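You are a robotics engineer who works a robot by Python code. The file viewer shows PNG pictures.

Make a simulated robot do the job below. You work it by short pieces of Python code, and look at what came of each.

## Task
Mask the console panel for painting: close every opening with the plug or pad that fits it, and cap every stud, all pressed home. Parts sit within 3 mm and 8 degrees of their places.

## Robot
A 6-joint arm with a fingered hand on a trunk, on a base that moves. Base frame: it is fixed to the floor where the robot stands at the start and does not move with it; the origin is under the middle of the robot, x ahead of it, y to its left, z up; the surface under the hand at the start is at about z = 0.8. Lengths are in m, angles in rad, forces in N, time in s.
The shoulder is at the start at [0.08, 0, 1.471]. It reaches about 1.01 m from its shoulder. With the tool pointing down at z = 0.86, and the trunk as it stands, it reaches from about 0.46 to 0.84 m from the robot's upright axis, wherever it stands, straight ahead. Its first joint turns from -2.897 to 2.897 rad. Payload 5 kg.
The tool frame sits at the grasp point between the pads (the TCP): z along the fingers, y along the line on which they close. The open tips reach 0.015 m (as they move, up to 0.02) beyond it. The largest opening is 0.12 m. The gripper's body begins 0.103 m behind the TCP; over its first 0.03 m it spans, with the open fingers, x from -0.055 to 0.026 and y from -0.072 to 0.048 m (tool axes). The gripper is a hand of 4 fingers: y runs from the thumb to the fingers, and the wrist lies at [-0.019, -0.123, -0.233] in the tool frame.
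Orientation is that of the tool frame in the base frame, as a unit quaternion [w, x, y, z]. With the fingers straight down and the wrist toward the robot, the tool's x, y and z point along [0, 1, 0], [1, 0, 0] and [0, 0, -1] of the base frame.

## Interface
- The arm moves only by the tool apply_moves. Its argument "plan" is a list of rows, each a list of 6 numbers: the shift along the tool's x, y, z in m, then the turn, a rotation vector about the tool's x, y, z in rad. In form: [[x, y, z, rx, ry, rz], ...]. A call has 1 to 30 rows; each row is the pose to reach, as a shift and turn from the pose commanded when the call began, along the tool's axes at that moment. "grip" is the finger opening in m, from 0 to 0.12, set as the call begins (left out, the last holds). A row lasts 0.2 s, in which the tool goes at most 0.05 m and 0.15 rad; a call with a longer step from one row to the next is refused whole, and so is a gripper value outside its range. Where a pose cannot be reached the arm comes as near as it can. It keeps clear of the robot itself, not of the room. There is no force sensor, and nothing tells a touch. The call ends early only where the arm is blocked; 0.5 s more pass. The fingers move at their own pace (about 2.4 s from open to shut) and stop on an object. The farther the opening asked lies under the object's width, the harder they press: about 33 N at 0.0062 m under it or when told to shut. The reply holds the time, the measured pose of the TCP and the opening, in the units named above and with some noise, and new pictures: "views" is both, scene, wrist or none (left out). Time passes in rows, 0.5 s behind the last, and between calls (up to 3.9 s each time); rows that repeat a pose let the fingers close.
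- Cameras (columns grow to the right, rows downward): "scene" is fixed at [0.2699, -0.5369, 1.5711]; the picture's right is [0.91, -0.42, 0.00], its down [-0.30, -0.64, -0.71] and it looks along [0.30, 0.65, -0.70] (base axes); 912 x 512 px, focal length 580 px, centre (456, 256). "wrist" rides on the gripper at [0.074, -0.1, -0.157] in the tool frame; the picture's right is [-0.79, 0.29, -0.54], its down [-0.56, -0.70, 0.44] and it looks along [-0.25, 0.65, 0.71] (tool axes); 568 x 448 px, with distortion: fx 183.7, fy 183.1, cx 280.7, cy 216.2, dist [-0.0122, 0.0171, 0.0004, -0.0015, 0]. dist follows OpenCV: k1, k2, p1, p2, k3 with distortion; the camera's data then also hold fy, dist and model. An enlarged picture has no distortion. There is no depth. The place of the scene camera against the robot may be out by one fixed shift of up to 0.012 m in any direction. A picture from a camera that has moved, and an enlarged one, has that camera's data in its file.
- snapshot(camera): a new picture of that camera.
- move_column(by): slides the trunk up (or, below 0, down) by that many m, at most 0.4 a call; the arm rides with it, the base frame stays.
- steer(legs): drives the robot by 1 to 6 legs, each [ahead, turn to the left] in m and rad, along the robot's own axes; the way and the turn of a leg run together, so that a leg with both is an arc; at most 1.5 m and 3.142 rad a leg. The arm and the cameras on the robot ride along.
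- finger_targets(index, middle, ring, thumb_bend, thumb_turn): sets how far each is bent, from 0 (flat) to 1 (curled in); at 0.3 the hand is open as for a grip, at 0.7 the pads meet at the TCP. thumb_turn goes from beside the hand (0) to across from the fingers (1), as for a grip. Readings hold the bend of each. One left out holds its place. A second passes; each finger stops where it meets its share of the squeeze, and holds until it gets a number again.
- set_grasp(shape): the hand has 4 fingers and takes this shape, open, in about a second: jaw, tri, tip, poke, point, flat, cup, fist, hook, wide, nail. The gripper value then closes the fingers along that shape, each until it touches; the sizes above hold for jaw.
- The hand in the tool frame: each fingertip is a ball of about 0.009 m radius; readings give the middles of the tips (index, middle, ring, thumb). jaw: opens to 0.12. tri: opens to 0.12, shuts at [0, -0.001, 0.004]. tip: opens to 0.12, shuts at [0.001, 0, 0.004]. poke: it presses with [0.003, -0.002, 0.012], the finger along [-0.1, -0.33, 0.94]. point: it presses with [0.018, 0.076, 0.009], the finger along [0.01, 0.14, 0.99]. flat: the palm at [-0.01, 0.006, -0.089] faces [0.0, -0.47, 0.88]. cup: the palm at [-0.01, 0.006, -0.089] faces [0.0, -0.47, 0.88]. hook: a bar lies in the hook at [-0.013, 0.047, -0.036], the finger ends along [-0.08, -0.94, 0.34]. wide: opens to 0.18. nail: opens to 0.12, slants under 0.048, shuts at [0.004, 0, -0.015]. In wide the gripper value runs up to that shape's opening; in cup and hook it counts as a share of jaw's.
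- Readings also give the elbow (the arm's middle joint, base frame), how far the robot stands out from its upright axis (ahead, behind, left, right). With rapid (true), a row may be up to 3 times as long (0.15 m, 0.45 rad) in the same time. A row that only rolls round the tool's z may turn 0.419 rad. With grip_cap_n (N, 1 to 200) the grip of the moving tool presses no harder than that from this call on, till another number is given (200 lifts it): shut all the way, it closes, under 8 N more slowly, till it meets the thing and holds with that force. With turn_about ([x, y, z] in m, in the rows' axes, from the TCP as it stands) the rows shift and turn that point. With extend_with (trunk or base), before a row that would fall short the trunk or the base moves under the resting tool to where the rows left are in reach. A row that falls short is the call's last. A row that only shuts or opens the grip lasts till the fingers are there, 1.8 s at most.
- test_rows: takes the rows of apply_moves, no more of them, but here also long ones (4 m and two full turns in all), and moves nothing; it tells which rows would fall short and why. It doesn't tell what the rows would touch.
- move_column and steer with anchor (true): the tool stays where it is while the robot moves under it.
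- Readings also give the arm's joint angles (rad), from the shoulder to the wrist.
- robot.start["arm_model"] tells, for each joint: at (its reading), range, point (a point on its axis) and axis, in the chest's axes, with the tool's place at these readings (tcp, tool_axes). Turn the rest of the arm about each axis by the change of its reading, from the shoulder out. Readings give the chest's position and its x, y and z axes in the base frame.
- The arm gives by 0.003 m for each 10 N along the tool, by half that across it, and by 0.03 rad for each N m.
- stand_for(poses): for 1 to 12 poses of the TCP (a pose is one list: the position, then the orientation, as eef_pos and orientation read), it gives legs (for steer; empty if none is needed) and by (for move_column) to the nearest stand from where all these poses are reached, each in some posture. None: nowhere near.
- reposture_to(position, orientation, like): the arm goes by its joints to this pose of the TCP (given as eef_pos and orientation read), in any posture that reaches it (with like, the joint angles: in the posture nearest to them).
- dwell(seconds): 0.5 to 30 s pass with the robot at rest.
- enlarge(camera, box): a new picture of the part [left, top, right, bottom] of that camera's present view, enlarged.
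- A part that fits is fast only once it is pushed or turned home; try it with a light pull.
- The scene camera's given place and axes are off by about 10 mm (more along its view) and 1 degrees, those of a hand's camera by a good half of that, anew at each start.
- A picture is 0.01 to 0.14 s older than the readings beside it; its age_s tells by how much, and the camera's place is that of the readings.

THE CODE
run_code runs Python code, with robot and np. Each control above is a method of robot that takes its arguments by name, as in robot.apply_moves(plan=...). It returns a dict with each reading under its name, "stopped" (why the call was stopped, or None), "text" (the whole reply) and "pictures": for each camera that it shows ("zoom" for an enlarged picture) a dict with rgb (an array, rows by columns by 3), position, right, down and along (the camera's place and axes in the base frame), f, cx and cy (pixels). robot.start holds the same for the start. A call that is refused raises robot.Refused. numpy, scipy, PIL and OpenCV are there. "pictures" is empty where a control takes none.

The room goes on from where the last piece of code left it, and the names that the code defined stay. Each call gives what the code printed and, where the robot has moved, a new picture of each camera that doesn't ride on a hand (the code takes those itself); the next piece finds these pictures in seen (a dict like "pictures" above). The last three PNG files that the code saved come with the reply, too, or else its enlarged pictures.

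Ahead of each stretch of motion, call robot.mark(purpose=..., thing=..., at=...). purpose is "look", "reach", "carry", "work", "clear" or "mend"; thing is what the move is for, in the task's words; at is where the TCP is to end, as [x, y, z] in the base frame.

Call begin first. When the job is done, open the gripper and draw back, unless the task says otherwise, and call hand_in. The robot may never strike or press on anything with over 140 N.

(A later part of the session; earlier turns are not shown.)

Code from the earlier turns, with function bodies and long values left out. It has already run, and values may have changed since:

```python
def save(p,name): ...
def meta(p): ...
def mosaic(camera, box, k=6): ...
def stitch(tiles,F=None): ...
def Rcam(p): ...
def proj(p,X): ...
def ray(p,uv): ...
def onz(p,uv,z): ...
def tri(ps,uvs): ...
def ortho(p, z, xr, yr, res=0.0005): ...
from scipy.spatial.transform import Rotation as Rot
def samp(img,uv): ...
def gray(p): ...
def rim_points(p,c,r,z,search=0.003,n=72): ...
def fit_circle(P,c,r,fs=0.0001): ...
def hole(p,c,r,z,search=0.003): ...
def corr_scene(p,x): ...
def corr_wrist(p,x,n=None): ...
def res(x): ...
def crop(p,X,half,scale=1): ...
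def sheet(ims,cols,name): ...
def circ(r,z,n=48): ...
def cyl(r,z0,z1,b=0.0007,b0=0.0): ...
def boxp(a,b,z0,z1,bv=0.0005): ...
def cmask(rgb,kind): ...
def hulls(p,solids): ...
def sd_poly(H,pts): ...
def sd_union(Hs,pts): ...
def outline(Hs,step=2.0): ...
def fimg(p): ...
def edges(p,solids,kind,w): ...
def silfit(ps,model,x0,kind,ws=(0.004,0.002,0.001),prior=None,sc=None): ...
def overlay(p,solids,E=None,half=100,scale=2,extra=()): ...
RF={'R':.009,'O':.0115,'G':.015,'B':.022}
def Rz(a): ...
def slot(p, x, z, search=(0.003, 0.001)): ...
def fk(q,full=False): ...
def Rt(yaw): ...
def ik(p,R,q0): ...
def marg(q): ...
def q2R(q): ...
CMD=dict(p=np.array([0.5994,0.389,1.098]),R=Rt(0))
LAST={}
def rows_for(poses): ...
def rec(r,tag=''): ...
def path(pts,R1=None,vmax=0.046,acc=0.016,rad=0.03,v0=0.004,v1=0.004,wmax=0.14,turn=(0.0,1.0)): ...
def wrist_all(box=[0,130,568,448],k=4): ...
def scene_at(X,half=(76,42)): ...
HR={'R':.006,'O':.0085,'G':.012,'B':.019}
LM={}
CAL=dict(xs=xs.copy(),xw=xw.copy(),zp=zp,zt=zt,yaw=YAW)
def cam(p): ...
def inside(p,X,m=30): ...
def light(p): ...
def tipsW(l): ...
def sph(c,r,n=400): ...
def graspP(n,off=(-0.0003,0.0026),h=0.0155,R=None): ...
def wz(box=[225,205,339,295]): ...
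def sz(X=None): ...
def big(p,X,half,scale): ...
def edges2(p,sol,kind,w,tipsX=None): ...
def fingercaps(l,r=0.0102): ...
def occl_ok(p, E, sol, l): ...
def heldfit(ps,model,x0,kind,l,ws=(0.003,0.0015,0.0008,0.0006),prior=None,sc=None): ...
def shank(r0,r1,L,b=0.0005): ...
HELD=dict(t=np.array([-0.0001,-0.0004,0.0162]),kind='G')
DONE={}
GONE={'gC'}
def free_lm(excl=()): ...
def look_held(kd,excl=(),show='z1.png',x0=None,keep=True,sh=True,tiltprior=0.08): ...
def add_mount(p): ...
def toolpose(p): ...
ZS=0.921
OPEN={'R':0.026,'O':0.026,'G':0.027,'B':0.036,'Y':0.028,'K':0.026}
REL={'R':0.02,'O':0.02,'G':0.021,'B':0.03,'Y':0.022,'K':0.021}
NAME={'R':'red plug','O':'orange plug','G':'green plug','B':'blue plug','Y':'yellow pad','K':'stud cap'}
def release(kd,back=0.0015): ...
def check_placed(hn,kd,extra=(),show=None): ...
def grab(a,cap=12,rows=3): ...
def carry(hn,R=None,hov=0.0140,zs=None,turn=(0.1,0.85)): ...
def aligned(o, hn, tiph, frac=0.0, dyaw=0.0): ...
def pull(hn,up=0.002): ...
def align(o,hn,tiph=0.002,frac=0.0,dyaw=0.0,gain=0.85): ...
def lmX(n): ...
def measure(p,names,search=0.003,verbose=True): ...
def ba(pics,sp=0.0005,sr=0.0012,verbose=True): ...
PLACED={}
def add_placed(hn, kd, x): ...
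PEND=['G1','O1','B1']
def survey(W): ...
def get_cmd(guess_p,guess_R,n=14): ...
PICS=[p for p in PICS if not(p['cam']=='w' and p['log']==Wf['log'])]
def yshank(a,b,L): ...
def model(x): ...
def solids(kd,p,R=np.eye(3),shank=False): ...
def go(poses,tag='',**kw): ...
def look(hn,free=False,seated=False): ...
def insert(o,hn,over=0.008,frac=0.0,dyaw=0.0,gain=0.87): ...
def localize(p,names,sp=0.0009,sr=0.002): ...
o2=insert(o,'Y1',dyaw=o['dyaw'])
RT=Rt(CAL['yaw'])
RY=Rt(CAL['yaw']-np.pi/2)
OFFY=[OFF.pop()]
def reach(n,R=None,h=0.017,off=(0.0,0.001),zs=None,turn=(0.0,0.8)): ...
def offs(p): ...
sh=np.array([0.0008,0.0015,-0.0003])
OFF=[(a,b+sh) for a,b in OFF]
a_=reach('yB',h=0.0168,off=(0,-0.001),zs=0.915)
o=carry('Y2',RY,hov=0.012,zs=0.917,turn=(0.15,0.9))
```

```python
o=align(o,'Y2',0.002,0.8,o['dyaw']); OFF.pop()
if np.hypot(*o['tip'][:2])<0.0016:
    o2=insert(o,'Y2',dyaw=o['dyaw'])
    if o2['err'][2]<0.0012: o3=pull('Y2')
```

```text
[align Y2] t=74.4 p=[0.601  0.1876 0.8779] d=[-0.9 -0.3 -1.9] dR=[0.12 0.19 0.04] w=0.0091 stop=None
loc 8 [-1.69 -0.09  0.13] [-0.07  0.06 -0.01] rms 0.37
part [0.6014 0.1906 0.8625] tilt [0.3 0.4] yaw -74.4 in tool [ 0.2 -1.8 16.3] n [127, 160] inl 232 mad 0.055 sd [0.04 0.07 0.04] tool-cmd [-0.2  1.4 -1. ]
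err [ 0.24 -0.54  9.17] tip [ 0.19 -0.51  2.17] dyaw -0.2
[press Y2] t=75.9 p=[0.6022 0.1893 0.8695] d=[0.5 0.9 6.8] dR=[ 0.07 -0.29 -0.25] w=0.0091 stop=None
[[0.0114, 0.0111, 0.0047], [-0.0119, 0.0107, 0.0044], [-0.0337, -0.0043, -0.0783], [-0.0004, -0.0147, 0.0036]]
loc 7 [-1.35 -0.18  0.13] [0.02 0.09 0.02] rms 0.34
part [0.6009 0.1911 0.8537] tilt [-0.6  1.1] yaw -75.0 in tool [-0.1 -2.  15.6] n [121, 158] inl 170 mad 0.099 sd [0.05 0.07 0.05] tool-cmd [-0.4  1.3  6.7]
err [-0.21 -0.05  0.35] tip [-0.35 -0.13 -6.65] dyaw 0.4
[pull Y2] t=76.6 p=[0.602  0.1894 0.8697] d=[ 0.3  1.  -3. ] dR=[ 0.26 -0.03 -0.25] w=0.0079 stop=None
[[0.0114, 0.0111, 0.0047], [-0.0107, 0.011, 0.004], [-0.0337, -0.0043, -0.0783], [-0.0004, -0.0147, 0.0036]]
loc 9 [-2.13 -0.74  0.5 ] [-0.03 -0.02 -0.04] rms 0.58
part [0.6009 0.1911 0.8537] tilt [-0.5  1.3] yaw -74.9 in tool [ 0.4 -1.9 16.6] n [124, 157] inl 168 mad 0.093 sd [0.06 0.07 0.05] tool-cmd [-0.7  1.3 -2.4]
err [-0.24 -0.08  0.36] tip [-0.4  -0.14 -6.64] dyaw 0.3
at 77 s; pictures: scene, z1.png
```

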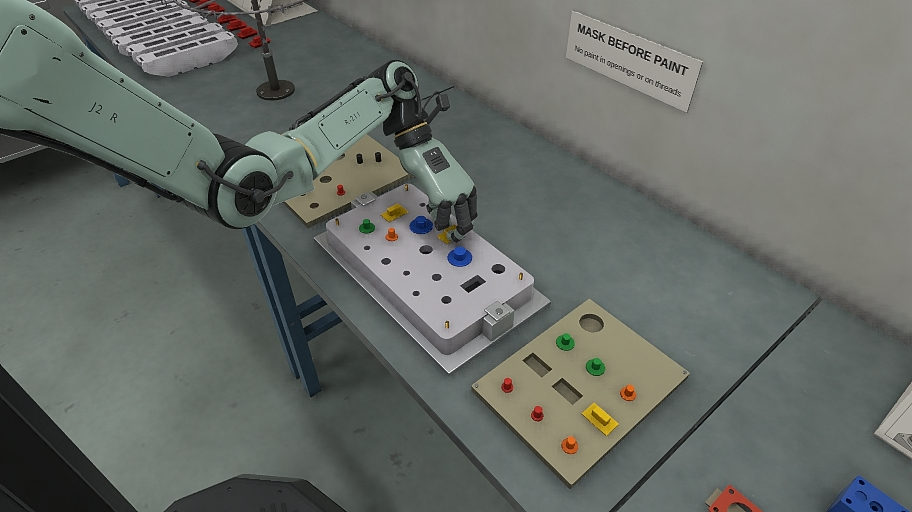

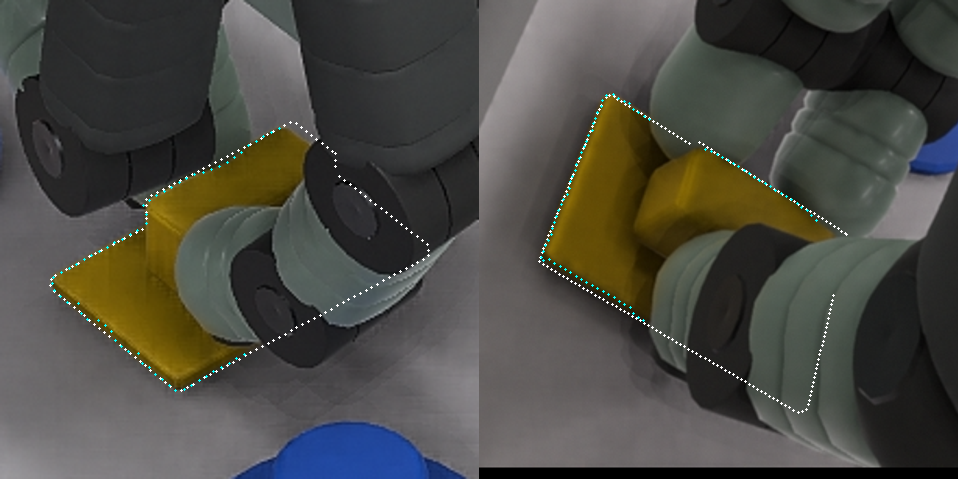

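```python
DONE['Y2']='yB'; PEND.append('Y2')
release('Y'); a_=reach('yC',h=0.0168,off=(0,-0.001),zs=0.915); save(wz(),'z2.png')
if np.abs(a_['corr']).max()<0.003:
    grab(a_,12); HELD['t']=np.array([-0.0003,-0.0033,0.0172])
    RY2=Rot.from_rotvec(np.radians([-2,-0.7,0])).as_matrix()@RY
    o=carry('Y3',RY2,hov=0.012,zs=0.917,turn=(0.15,0.9)); OFFY.append(OFF.pop()); survey(o['W'])
```

```text
[clear] t=78.9 p=[0.6011 0.1892 0.894 ] d=[-0.6  0.8 -0.7] dR=[ 0.26 -0.03 -0.25] w=0.0216 stop=None
[reach yC] t=82.7 p=[ 0.6473 -0.218   0.8325] d=[-1.  -1.   1.3] dR=[-0.16 -0.02 -0.04] w=0.0267 stop=None
loc 5 [-0.46  0.62 -0.07] [ 0.03  0.05 -0.1 ] rms 0.26
tool-cmd [-1.  -1.4  0.4] part in tool [ 0.7  0.9 16.1] tips [[0.0123, 0.0233, 0.0051], [-0.0114, 0.023, 0.0055], [-0.0326, -0.0084, -0.0651], [-0.0001, -0.0241, 0.0047]]
[close yC] t=83.8 p=[ 0.6493 -0.2181  0.8319] d=[-0.7 -2.2  0. ] dR=[-0.23 -0.11 -0.04] w=0.0079 stop=None
[[0.0122, 0.0104, 0.0062], [-0.0126, 0.0133, 0.0047], [-0.0326, -0.0084, -0.0651], [0.0, -0.0183, 0.0033]]
[hover Y3] t=87.6 p=[0.5856 0.0644 0.8824] d=[0.9 0.7 0. ] dR=[-0.11  0.07 -0.12] w=0.0063 stop=None
[[0.0128, 0.0104, 0.0046], [-0.0109, 0.0113, 0.0037], [-0.0327, -0.0049, -0.0777], [-0.0002, -0.0148, 0.0036]]
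loc 8 [-3.04 -1.48  0.01] [ 0.02  0.02 -0.07] rms 0.31
part [0.5831 0.066  0.8651] tilt [ 0.1 -0.6] yaw -73.5 in tool [-0.3 -2.2 16.8] n [56, 153] inl 169 mad 0.055 sd [0.07 0.12 0.09] tool-cmd [-0.8  1.  -0.3]
err [-0.64 -0.12 11.83] tip [-0.57 -0.11  4.83] dyaw -1.0
at 88 s; pictures: scene, z2.png, z1.png
```

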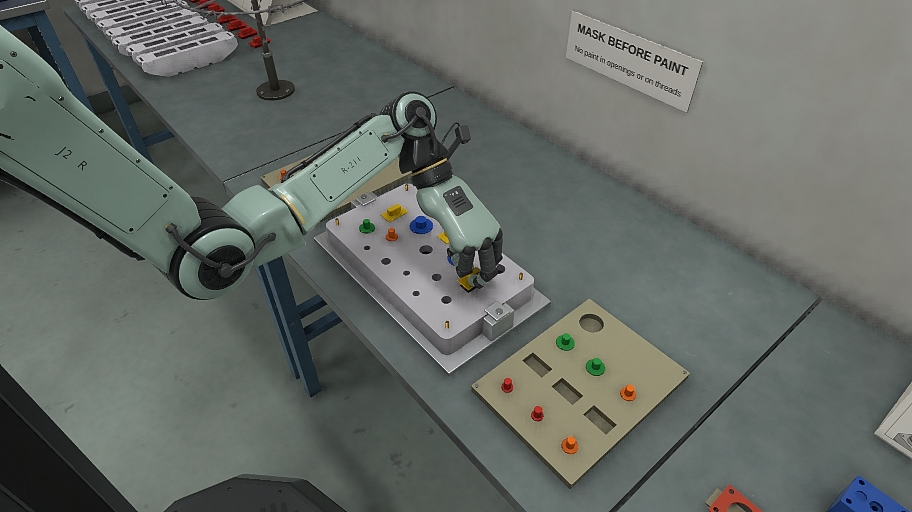

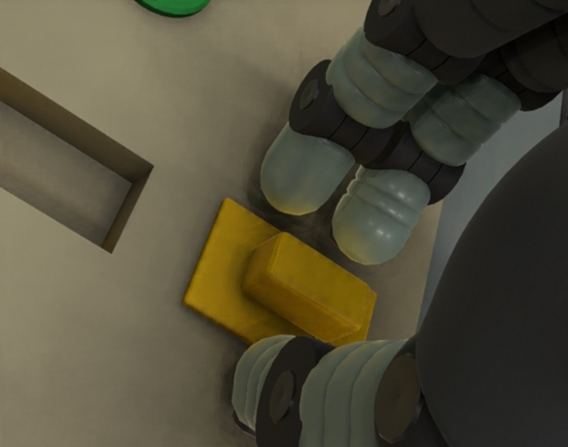

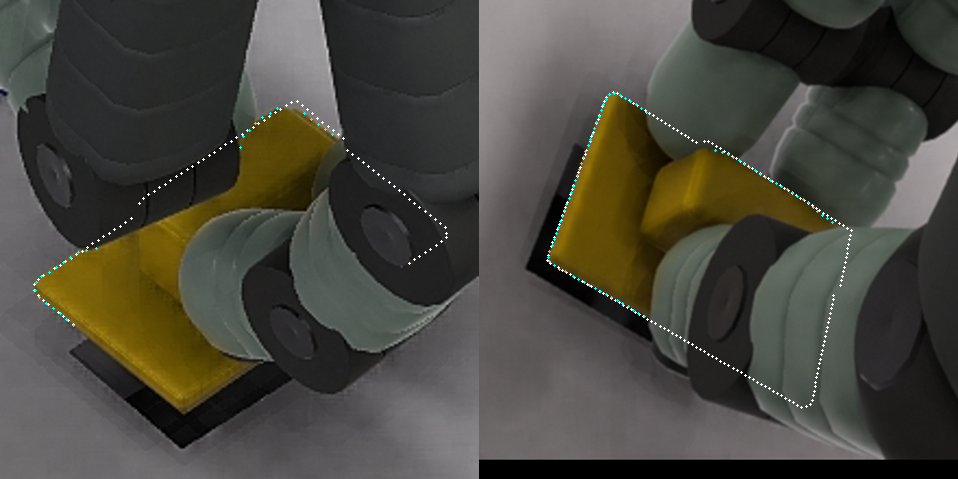

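```python
o2=insert(o,'Y3',dyaw=o['dyaw'])
if o2['err'][2]<0.0012: o3=pull('Y3')
ba(PICS,sp=0.0009)
```

```text
[press Y3] t=89.0 p=[0.5846 0.063  0.8698] d=[-0.5 -0.7  7.2] dR=[-0.16 -0.42  0.01] w=0.0063 stop=None
[[0.0128, 0.0104, 0.0046], [-0.0109, 0.0113, 0.0037], [-0.0327, -0.0049, -0.0777], [-0.0002, -0.0148, 0.0036]]
loc 10 [-1.38 -0.72 -0.04] [ 0.1   0.05 -0.01] rms 0.31
part [0.5837 0.0661 0.8539] tilt [-0.4  0.7] yaw -74.5 in tool [-0.8 -2.6 15.8] n [96, 154] inl 155 mad 0.076 sd [0.06 0.09 0.05] tool-cmd [-0.4  0.6  7.2]
err [-0.11 -0.06  0.55] tip [-0.19 -0.1  -6.45] dyaw -0.1
[pull Y3] t=89.8 p=[0.585  0.0637 0.8707] d=[-0.1 -0.  -1.9] dR=[-0.12  0.16 -0.11] w=0.0062 stop=None
[[0.0128, 0.0104, 0.0046], [-0.0109, 0.0113, 0.0037], [-0.0327, -0.0049, -0.0777], [-0.0002, -0.0148, 0.0036]]
loc 10 [-1.31 -0.68  0.3 ] [ 0.11  0.12 -0.01] rms 0.34
part [0.5836 0.066  0.8539] tilt [-0.8  1. ] yaw -74.6 in tool [-0.5 -2.5 16.8] n [101, 154] inl 170 mad 0.093 sd [0.07 0.1  0.06] tool-cmd [-0.7  0.5 -1.9]
err [-0.19 -0.14  0.53] tip [-0.31 -0.25 -6.46] dyaw 0.0
xs [ 0.0144  0.0096 -0.0094  0.0106 -0.      0.0035] xw [-0.0057 -0.0062 -0.0024  0.0109 -0.0072  0.0044] zp,zt [0.8532 0.8154] yaw 15.5 rms 0.45 max shift 1.41
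at 90 s; pictures: scene, z1.png
```

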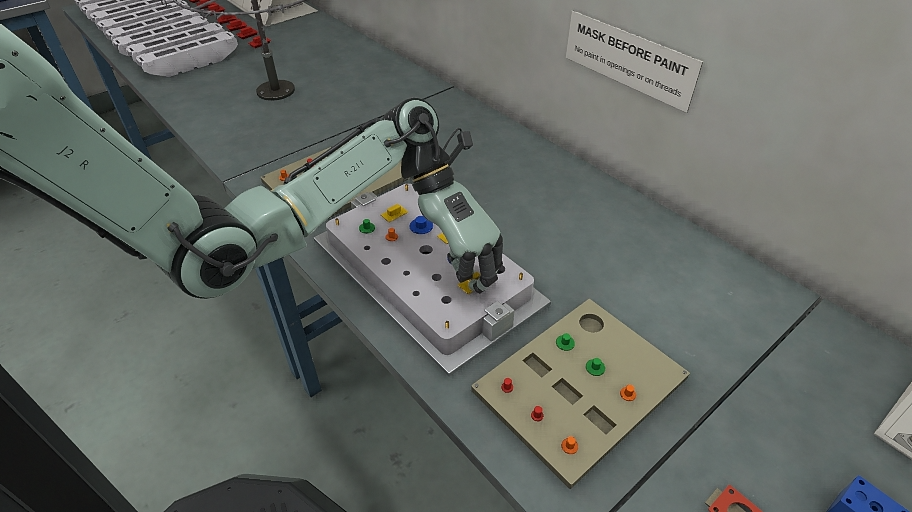

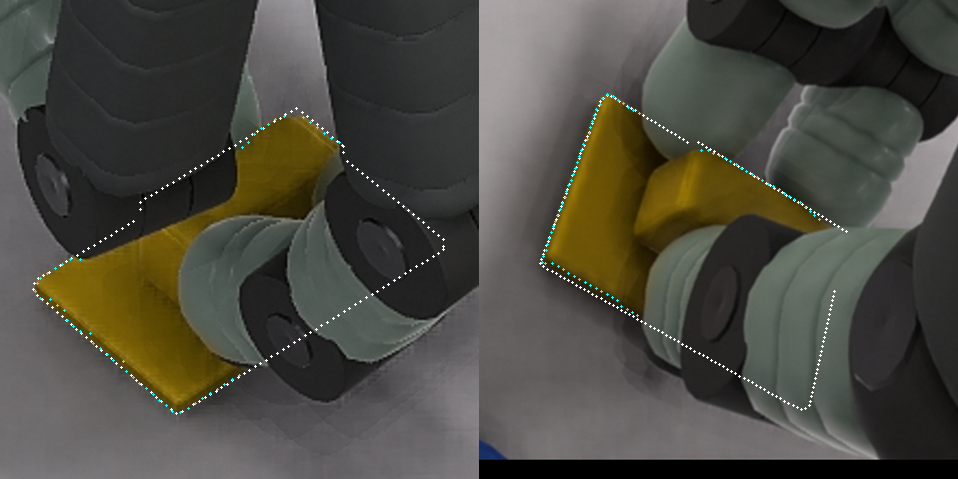

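```python
DONE['Y3']='yC'; PEND.append('Y3'); RT=Rt(CAL['yaw'])
release('Y'); a_=reach('gA',h=0.017,off=(0,0.001),zs=0.915,turn=(0.03,0.75)); save(wz(),'z2.png')
if np.abs(a_['corr']).max()<0.003:
    grab(a_,12); HELD['t']=np.array([0,0.0003,0.0172])
    o=carry('G2'); survey(o['W'])
```

```text
[clear] t=92.2 p=[0.5834 0.0631 0.8942] d=[-1.7 -0.6 -0.4] dR=[-0.19 -0.19  0.01] w=0.021 stop=None
[reach gA] t=95.6 p=[ 0.675  -0.0807  0.8318] d=[-0.5  0.7 -0.1] dR=[ 0.16  0.02 -0.13] w=0.0245 stop=None
loc 3 [ 1.08  0.62 -0.55] [ 0.01 -0.02 -0.04] rms 0.31
tool-cmd [1.3 0.3 0.1] part in tool [-0.6  0.6 16.6] tips [[0.0111, 0.022, 0.004], [-0.0109, 0.0228, 0.0058], [-0.0332, -0.0075, -0.0648], [0.0, -0.0235, 0.0039]]
[close gA] t=97.3 p=[ 0.6747 -0.0823  0.8334] d=[-0.6 -0.2  1.1] dR=[ 0.    0.   -0.13] w=0.0031 stop=None
[[0.011, 0.0082, 0.0048], [-0.0113, 0.0118, 0.0055], [-0.033, -0.0076, -0.0718], [0.0002, -0.0102, 0.0037]]
[hover G2] t=100.2 p=[0.5435 0.1743 0.8848] d=[-1.5 -1.2  0.3] dR=[ 0.07  0.09 -0.13] w=0.0039 stop=None
[[0.011, 0.0082, 0.0048], [-0.0125, 0.0122, 0.0045], [-0.0333, -0.0048, -0.0778], [0.0002, -0.0102, 0.0037]]
loc 16 [-0.11 -0.09  0.6 ] [-0.08  0.02  0.02] rms 0.44
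part [0.5469 0.1758 0.8676] tilt [0.9 5.3] yaw 15.3 in tool [-0.5  3.1 17. ] n [81, 80] inl 111 mad 0.07 sd [0.07 0.06 0.09] tool-cmd [-1.2 -0.2  0.1]
err [ 1.94  0.37 14.41] tip [0.99 0.54 4.25] dyaw 0.0
at 100 s; pictures: scene, z2.png, z1.png
```

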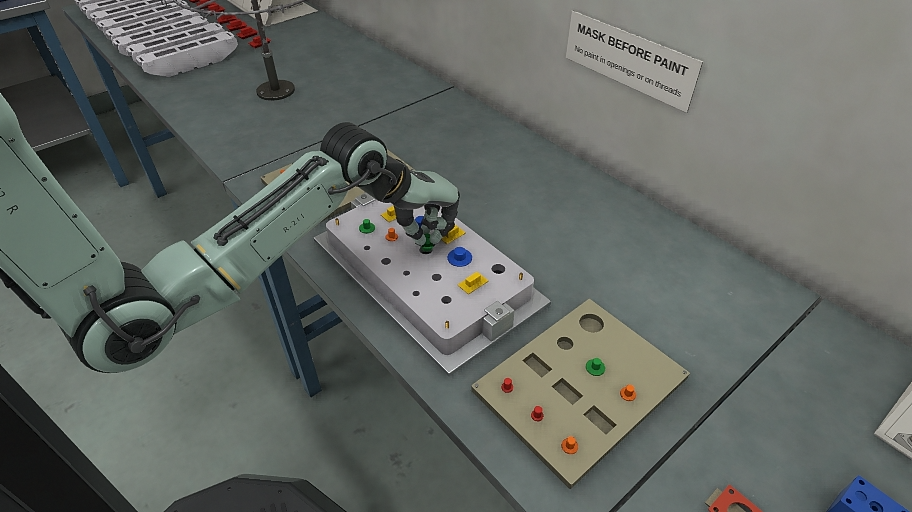

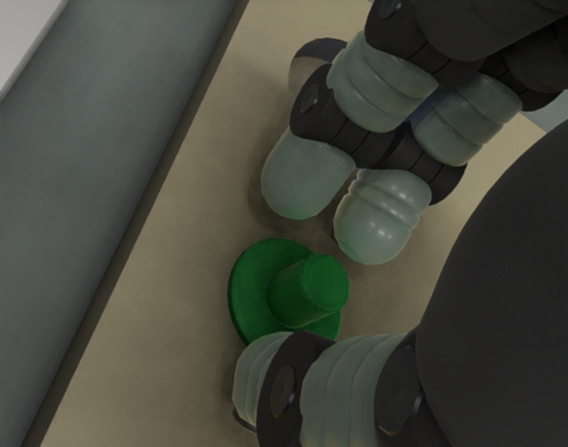

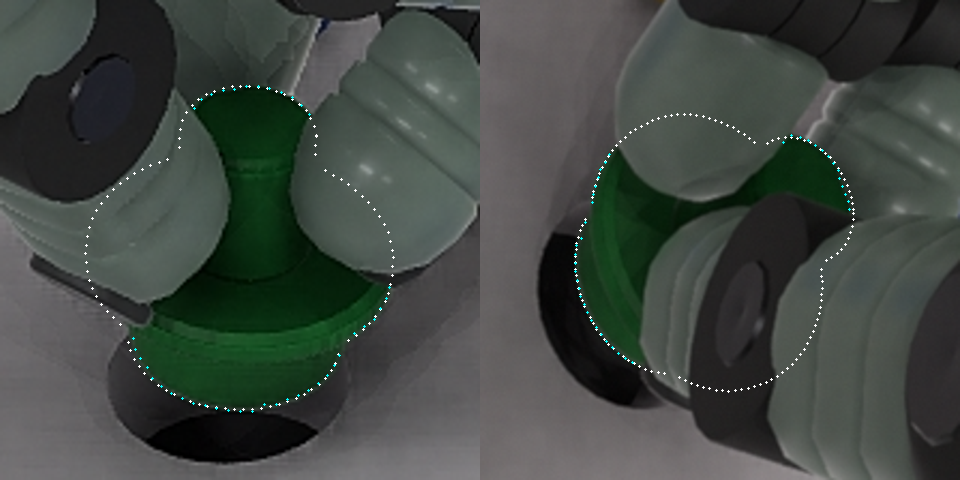

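```python
o=align(o,'G2',0.002,0.85); OFF.pop()
if np.hypot(*o['tip'][:2])<0.0016:
    o2=insert(o,'G2')
    if o2['err'][2]<0.0012: o3=pull('G2')
```

```text
[align G2] t=101.0 p=[0.5424 0.1758 0.8829] d=[0.1 0.4 0.9] dR=[-0.23  0.14 -0.05] w=0.0041 stop=None
loc 15 [-0.69  0.12  1.23] [ 0.03  0.02 -0.07] rms 0.57
part [0.5469 0.1758 0.8669] tilt [-1.6 -1. ] yaw 15.4 in tool [-0.6  3.2 16.7] n [81, 72] inl 90 mad 0.116 sd [0.08 0.07 0.08] tool-cmd [0.1 0.5 1.3]
err [ 1.91  0.41 13.67] tip [2.09 0.12 3.47] dyaw 0.0
at 101 s; pictures: scene, z1.png
```

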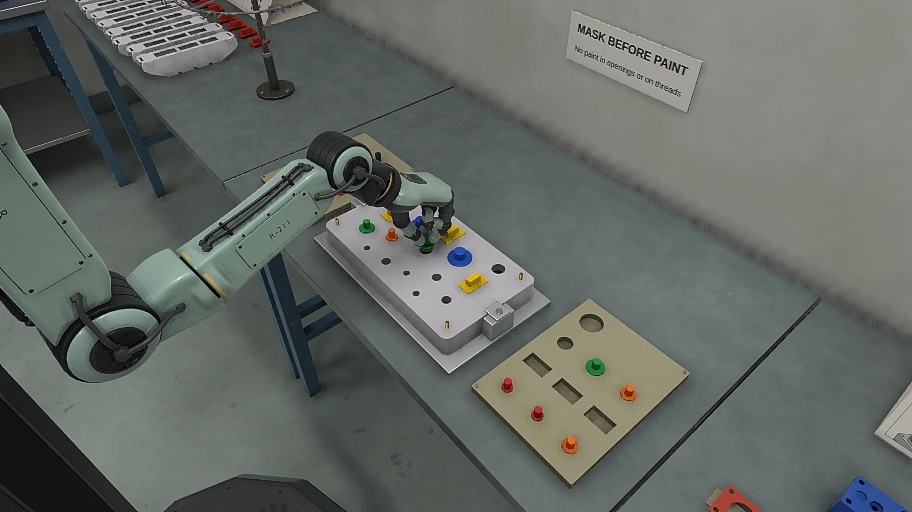

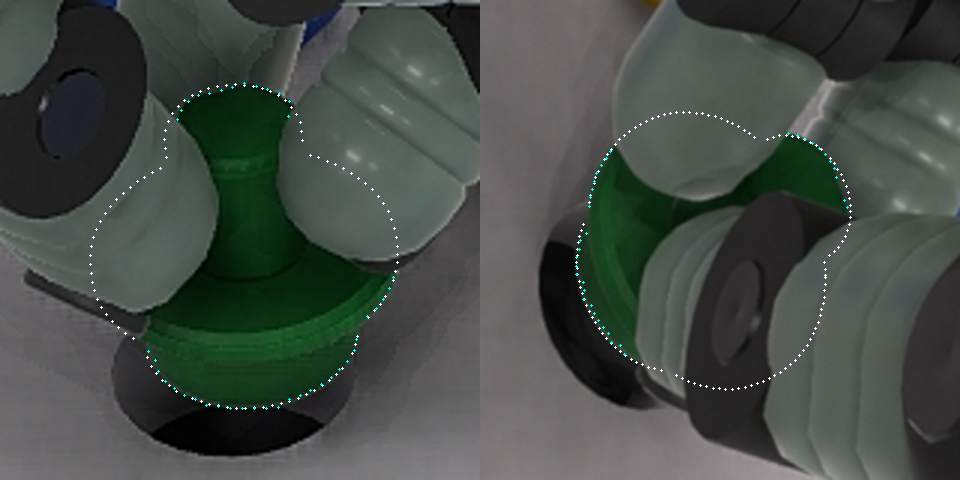

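```python
o2=insert(o,'G2',gain=0.95)
if o2['err'][2]<0.0012: o3=pull('G2')
```

```text
[press G2] t=102.7 p=[0.5405 0.1763 0.8688] d=[0.2 1.  8.5] dR=[ 0.11 -0.55 -0.03] w=0.0046 stop=None
[[0.0109, 0.0073, 0.0032], [-0.011, 0.0102, 0.0036], [-0.0333, -0.0048, -0.0778], [0.0002, -0.0102, 0.0037]]
loc 15 [ 0.5   0.76 -0.45] [-0.02 -0.03 -0.02] rms 0.49
part [0.5442 0.1752 0.8534] tilt [-1.4  3.3] yaw 15.5 in tool [-0.5  1.9 15.8] n [74, 70] inl 115 mad 0.06 sd [0.22 0.16 0.08] tool-cmd [0.6 0.1 8.7]
err [-0.76 -0.26  0.17] tip [ -1.35  -0.5  -10.01] dyaw 0.0
[pull G2] t=103.6 p=[0.5395 0.1749 0.8692] d=[-0.8 -0.4 -1.1] dR=[ 0.02  0.1  -0.13] w=0.0044 stop=None
[[0.0109, 0.0073, 0.0032], [-0.011, 0.0122, 0.004], [-0.0333, -0.0048, -0.0778], [0.0002, -0.0102, 0.0037]]
loc 16 [-0.22 -0.37 -0.52] [-0.01 -0.01  0.04] rms 0.41
part [0.5448 0.1753 0.8534] tilt [-0.5  0.8] yaw 15.4 in tool [-0.3  2.9 16.7] n [73, 64] inl 106 mad 0.046 sd [0.26 0.15 0.07] tool-cmd [ 0.3 -0.2 -0.5]
err [-0.22 -0.12  0.14] tip [ -0.36  -0.21 -10.06] dyaw 0.0
at 104 s; pictures: scene, z1.png
```

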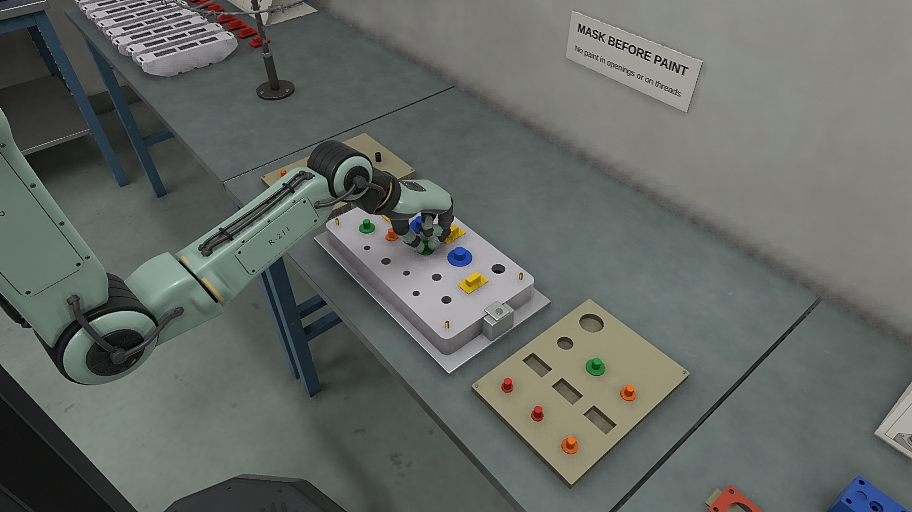

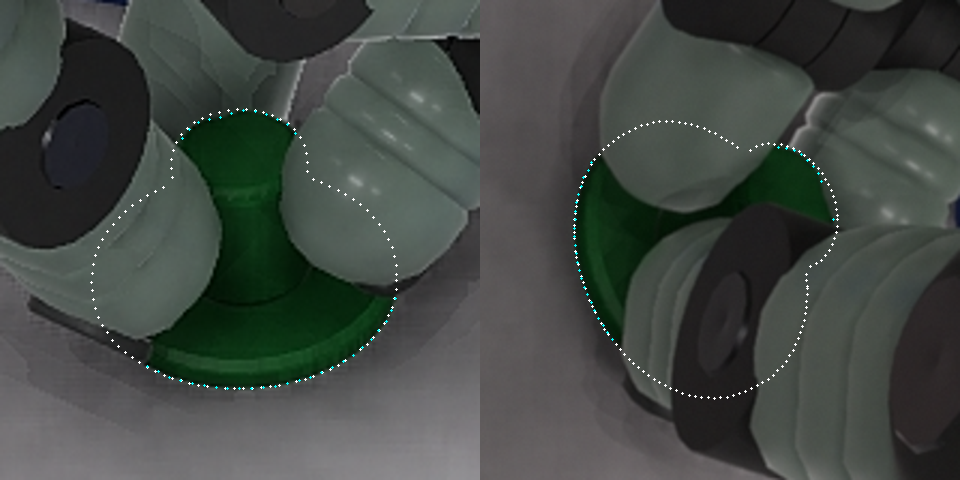

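```python
DONE['G2']='gA'; PEND.append('G2')
p0=CMD['p'].copy(); R=CMD['R']; robot.mark(purpose='clear',thing='green plug',at=(p0+[0,0,0.04]).tolist())
go([(p0+[0,0,d],R) for d in (-0.0007,-0.0007,0.002,0.013,0.029,0.04)],'clear',grip=0.021)
robot.mark(purpose='reach',thing='green plug',at=graspP('gB').tolist())
r=robot.set_grasp(shape='tip'); rec(r,'tip'); print(r['fingertips'],r['bend'])
```

```text
[clear] t=106.3 p=[0.5403 0.177  0.9108] d=[-0.   1.7  0.5] dR=[-0.28 -0.11 -0.05] w=0.0234 stop=None
[tip] t=107.2 p=[0.5401 0.1766 0.9106] d=[-0.2  1.3  0.3] dR=[-0.21 -0.02 -0.14] w=0.108 stop=None
[[0.0003, 0.0672, 0.0025], [-0.0126, -0.003, -0.0526], [-0.0336, -0.0079, -0.0655], [-0.0001, -0.0679, 0.0034]] [0.31, 0.91, 0.95, 0.34, 0.99]
at 107 s; pictures: scene
```

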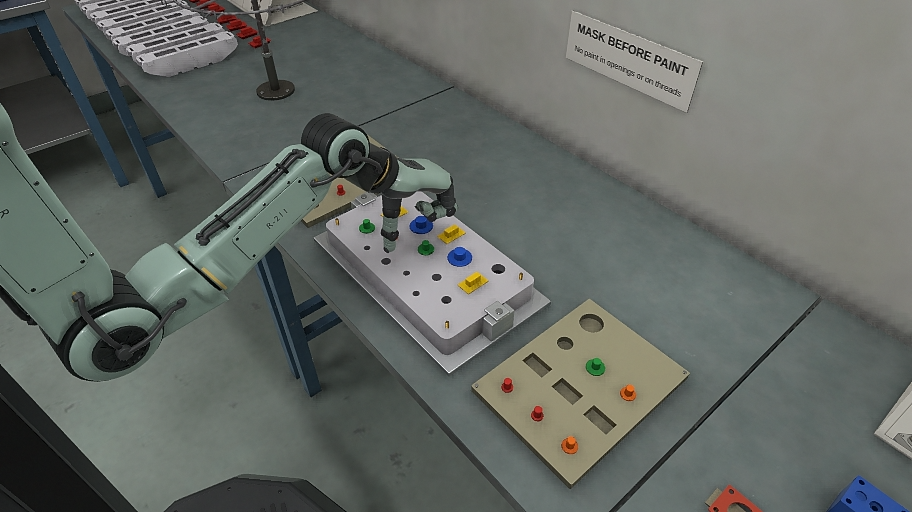

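```python
OPEN.update(G=0.028,O=0.027,R=0.027,K=0.027); REL.update(G=0.024,O=0.023,R=0.023,K=0.024)
a_=reach('gB',h=0.0165,off=(0.0003,0.0),zs=0.918); save(wz(),'z1.png'); save(sz(),'z2.png')
```

```text
[reach gB] t=110.2 p=[ 0.6944 -0.14    0.8325] d=[1.1 1.  1.1] dR=[-0.07 -0.09  0.1 ] w=0.0274 stop=None
loc 2 [0.18 0.16 0.41] [ 0.   -0.03 -0.03] rms 0.09
tool-cmd [2.9 0.6 1.4] part in tool [-0.2 -2.2 17.5] tips [[0.0006, 0.0238, 0.005], [-0.0113, -0.0035, -0.0546], [-0.0336, -0.0079, -0.0655], [0.0005, -0.0242, 0.0037]]
at 110 s; pictures: scene, z1.png, z2.png
```

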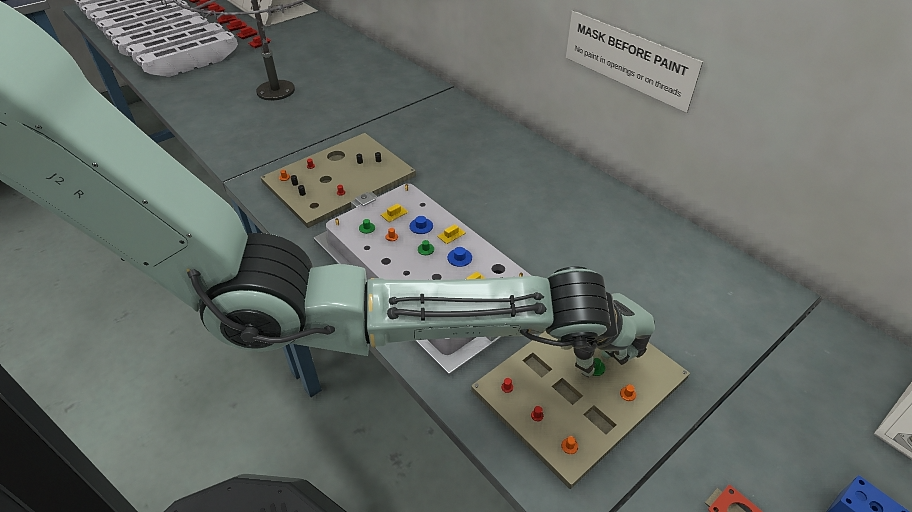

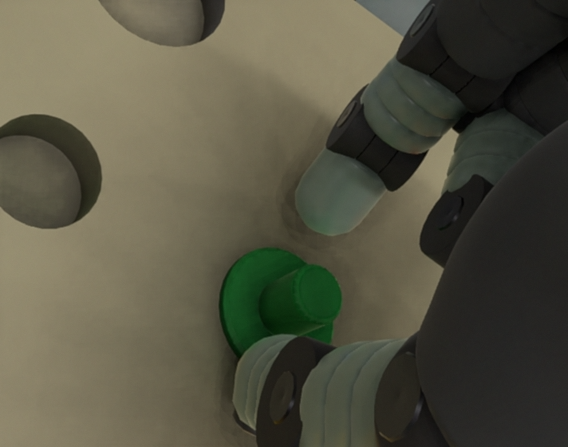

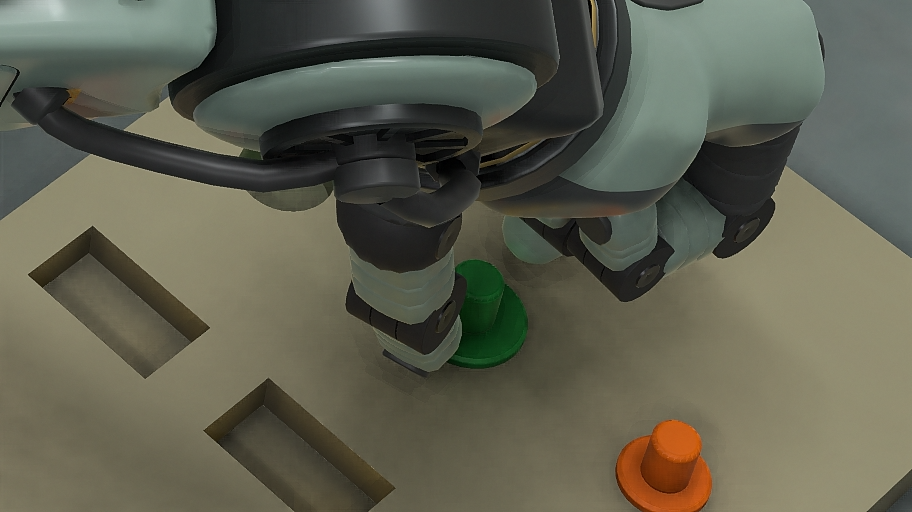

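```python
for kd in 'ROGB': HR[kd.lower()]=HR[kd]+0.001
def add_trayhole(n):
    kd=LM[n]['kind']
    if kd in RF and 't'+n not in LM: LM['t'+n]=dict(xy=LM[n]['xy'].copy(),lv='t',kind='h'+kd.lower())
for n in list(GONE): add_trayhole(n)
W=a_['W']; localize(W,free_lm()); print(list(W['obs'])); tp,tR=toolpose(W); print('part in tool',(tR.T@(lmX('gB')-tp)*1000).round(1))
a_['corr']=graspP('gB',(0.0003,0),0.0165)-tp; print(a_['corr'])
grab(a_,15,rows=4); w=wz(); save(w,'z2.png')
```

```text
loc 4 [0.3  0.07 0.59] [ 0.04 -0.01 -0.08] rms 0.39
['rA', 'gB', 'tgA', 'tbA']
part in tool [-0.1 -2.2 17.6]
[-0.002  -0.0011 -0.0011]
[close gB] t=111.4 p=[ 0.6918 -0.1413  0.8305] d=[0.5 0.7 0.2] dR=[-0.07 -0.09  0.1 ] w=0.0061 stop=None
[[0.002, 0.0123, 0.0048], [-0.0104, -0.0038, -0.0559], [-0.0323, -0.0083, -0.066], [-0.0007, -0.0159, 0.004]]
at 111 s; pictures: scene, z2.png
```

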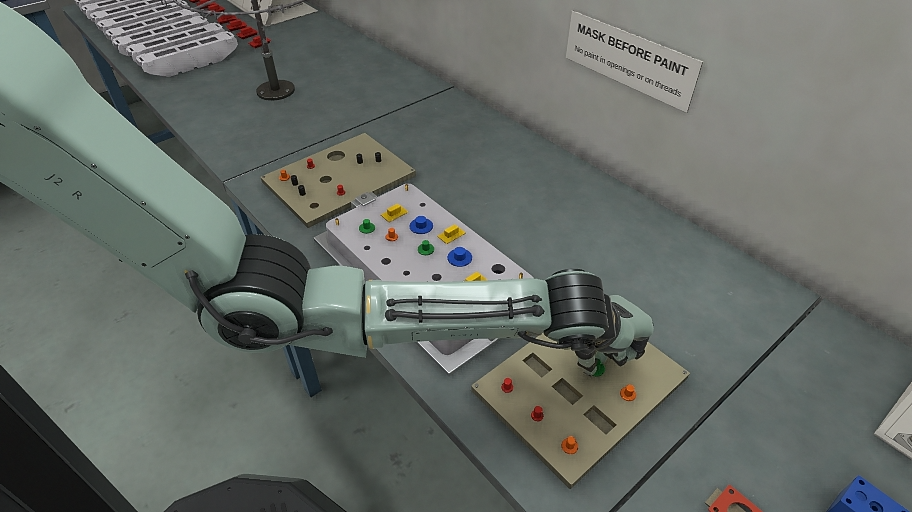

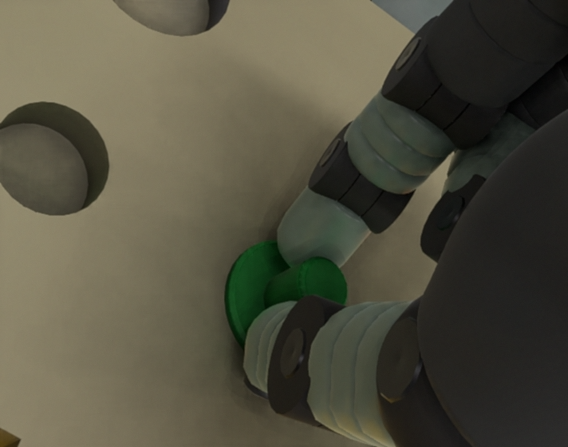

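```python
HELD['t']=np.array([0.0005,-0.001,0.0165]); o=carry('G3'); survey(o['W']); add_trayhole('gB')
```

```text
[hover G3] t=113.9 p=[0.6397 0.0798 0.8849] d=[-0.5  0.7  1.2] dR=[-0.09  0.07  0.1 ] w=0.0073 stop=None
[[0.0043, 0.0108, 0.0052], [-0.0111, -0.0017, -0.0691], [-0.034, -0.0044, -0.0784], [0.001, -0.0147, 0.0033]]
loc 5 [ 0.64  0.06 -0.32] [ 0.04 -0.02 -0.04] rms 0.4
part [0.6387 0.0815 0.8687] tilt [1.3 3.3] yaw 15.6 in tool [ 1.3 -0.7 15.8] n [105, 110] inl 155 mad 0.096 sd [0.07 0.05 0.09] tool-cmd [-0.5  1.4  0.8]
err [-0.48  2.42 15.49] tip [-1.07  2.64  5.31] dyaw 0.0
PLACED Y2 [ 0.99  0.7  -0.81] tilt [-2.  -1.7 -0.4] 0.062
PLACED Y3 [-0.23  0.07  2.06] tilt [5.1 1.  0.5] 0.068
PLACED G2 [0.03 0.1  0.13] tilt [ 0.2 -0.   0. ] 0.026
at 114 s; pictures: scene, z1.png
```

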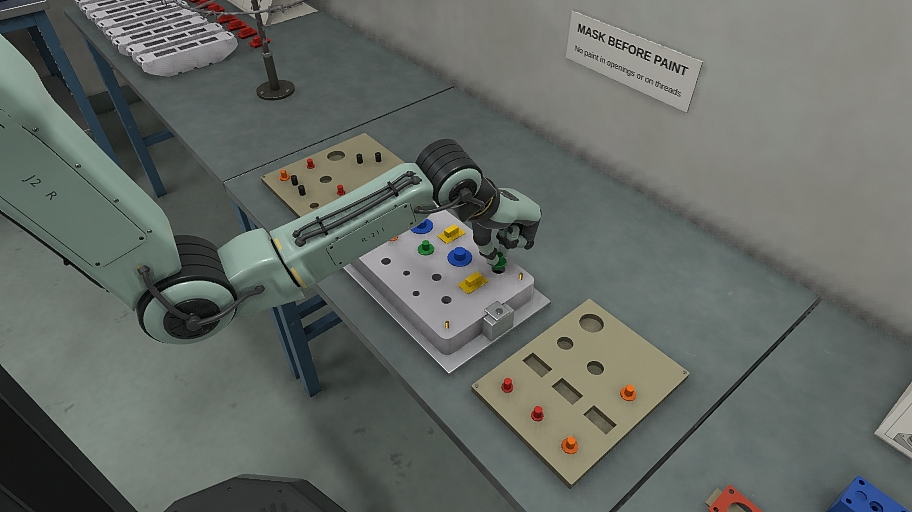

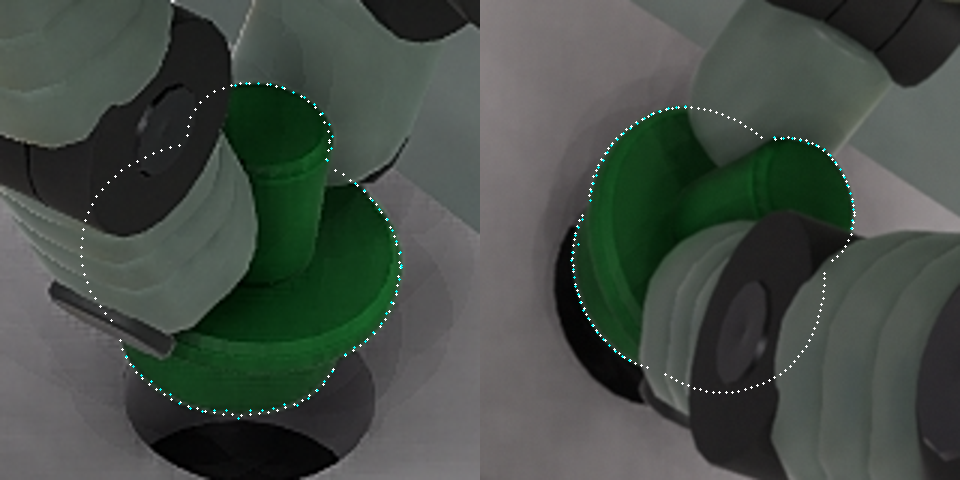

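```python
ims=[]; W=o['W']
for hn in('Y2','Y3'):
    X=lmX(hn); s_=sz(X); 
    for c in (cam(s_),cam(W)):
        ims.append(crop(c,X+[0,0,0.006],120,2)); ims.append(overlay(c,solids('Y',X,Rz(CAL['yaw']+np.pi/2)),None,120,2))
sheet(ims,4,'z1.png')
```

```text
at 114 s; pictures: z1.png
```

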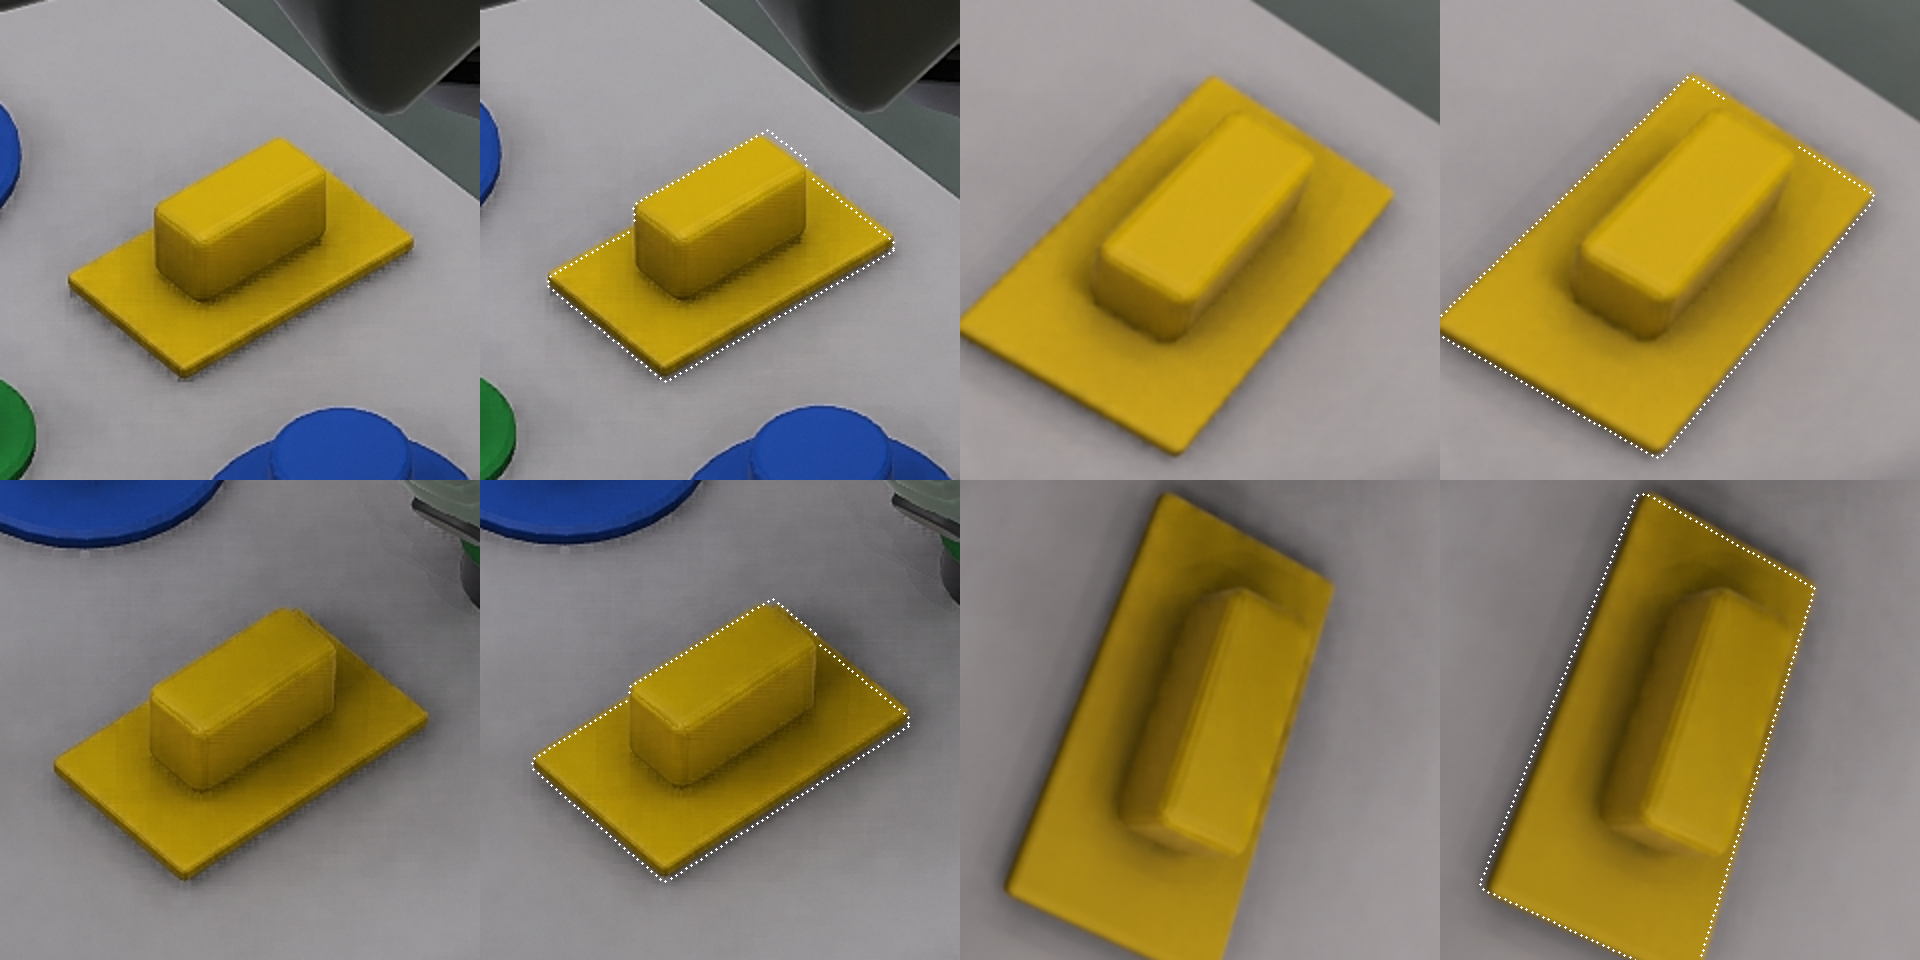

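```python
for n in('pY2','pY3'):
    LM.pop(n); PICS=[p for p in PICS if n not in p['obs']]; PLACED.pop(n[1:])
PEND=[h for h in PEND if h[0]!='Y']
o=align(o,'G3',0.0025,0.6); OFF.pop()
if np.hypot(*o['tip'][:2])<0.0018:
    o2=insert(o,'G3')
    if o2['err'][2]<0.0012: o3=pull('G3')
```

```text
[align G3] t=114.5 p=[0.6401 0.0773 0.883 ] d=[-0.3  0.1  2. ] dR=[ 0.07 -0.23  0.03] w=0.0073 stop=None
loc 7 [-0.38  0.77 -0.18] [0.03 0.   0.  ] rms 0.4
part [0.6401 0.079  0.8674] tilt [1.5 1.3] yaw 15.6 in tool [ 1.6 -0.8 15.8] n [105, 107] inl 155 mad 0.087 sd [0.08 0.05 0.1 ] tool-cmd [0.3 0.6 2.3]
err [ 0.96 -0.15 14.19] tip [0.73 0.12 3.99] dyaw 0.0
[press G3] t=116.1 p=[0.6399 0.0772 0.869 ] d=[ 0.2  0.1 10.2] dR=[ 0.37 -0.59  0.13] w=0.0063 stop=None
[[0.0043, 0.0108, 0.0052], [-0.0111, -0.0017, -0.0691], [-0.034, -0.0044, -0.0784], [0.0019, -0.0147, 0.0039]]
loc 7 [-0.46  0.09 -1.02] [ 0.02  0.02 -0.01] rms 0.49
part [0.6393 0.0791 0.8535] tilt [0.4 0.6] yaw 15.6 in tool [ 1.9 -1.4 15.6] n [91, 102] inl 148 mad 0.049 sd [0.06 0.05 0.06] tool-cmd [ 0.8  0.6 10.4]
err [ 0.13 -0.02  0.3 ] tip [ 0.03  0.06 -9.9 ] dyaw 0.0
[pull G3] t=116.8 p=[0.6397 0.0772 0.8693] d=[-0.   0.1  0.5] dR=[ 0.23 -0.2   0.04] w=0.0063 stop=None
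[[0.0043, 0.0108, 0.0052], [-0.0111, -0.0017, -0.0691], [-0.034, -0.0044, -0.0784], [0.0019, -0.0147, 0.0039]]
loc 7 [0.3  0.42 0.7 ] [-0.   -0.03  0.02] rms 0.54
part [0.6392 0.079  0.8535] tilt [0.1 0.3] yaw 15.6 in tool [ 1.9 -1.2 15.7] n [93, 103] inl 153 mad 0.039 sd [0.05 0.05 0.06] tool-cmd [0.6 0.5 0.4]
err [ 0.05 -0.09  0.23] tip [ 0.   -0.07 -9.97] dyaw 0.0
at 117 s; pictures: scene, z1.png
```

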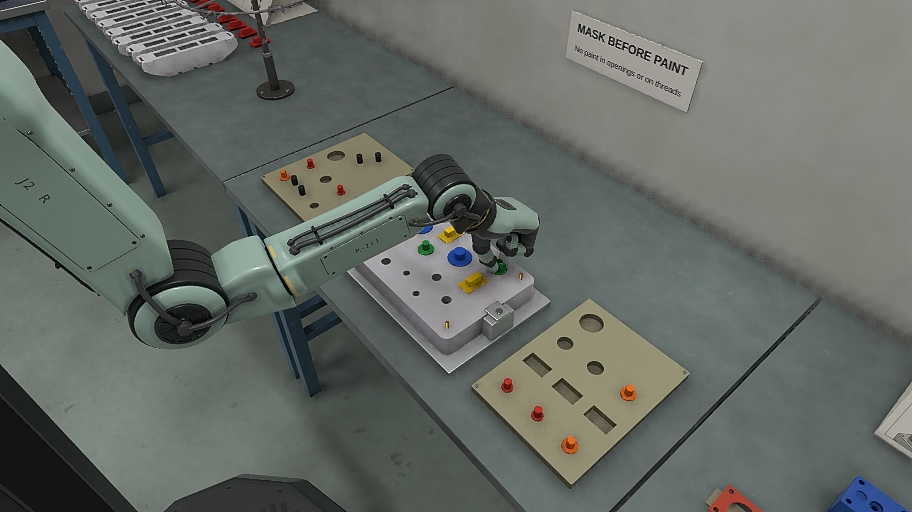

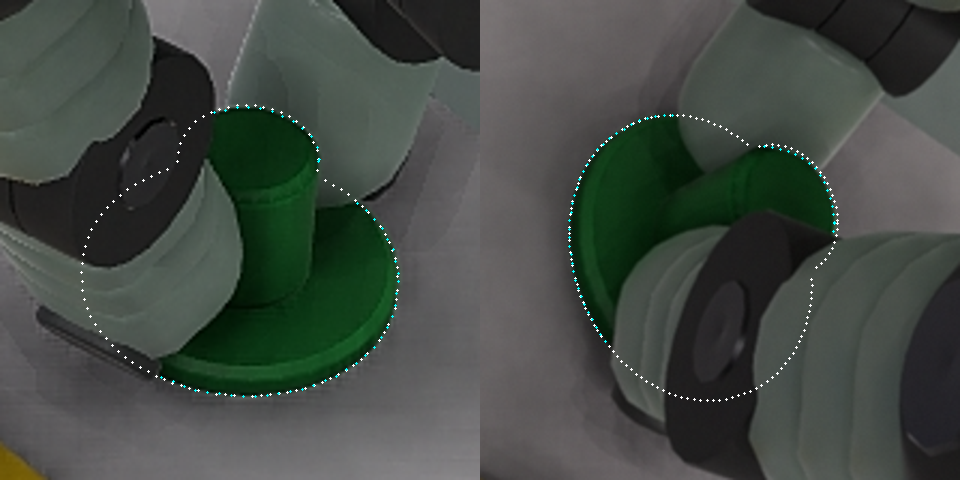

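```python
go([(CMD['p']+[0,0,0.0018],CMD['R'])],'pull G3'); o3=look('G3',seated=True)
```

```text
[pull G3] t=117.3 p=[0.6382 0.0783 0.8691] d=[-1.5  1.2 -1.5] dR=[ 0.21 -0.04  0.2 ] w=0.0052 stop=None
loc 7 [-0.51 -0.11  0.16] [ 0.03 -0.   -0.09] rms 0.51
part [0.6393 0.079  0.8536] tilt [0.8 0.6] yaw 15.7 in tool [ 0.9 -1.1 16. ] n [94, 102] inl 150 mad 0.039 sd [0.06 0.04 0.06] tool-cmd [ 0.3  1.5 -0.9]
err [ 0.07 -0.1   0.34] tip [-0.03  0.05 -9.85] dyaw 0.0
at 117 s; pictures: scene, z1.png
```

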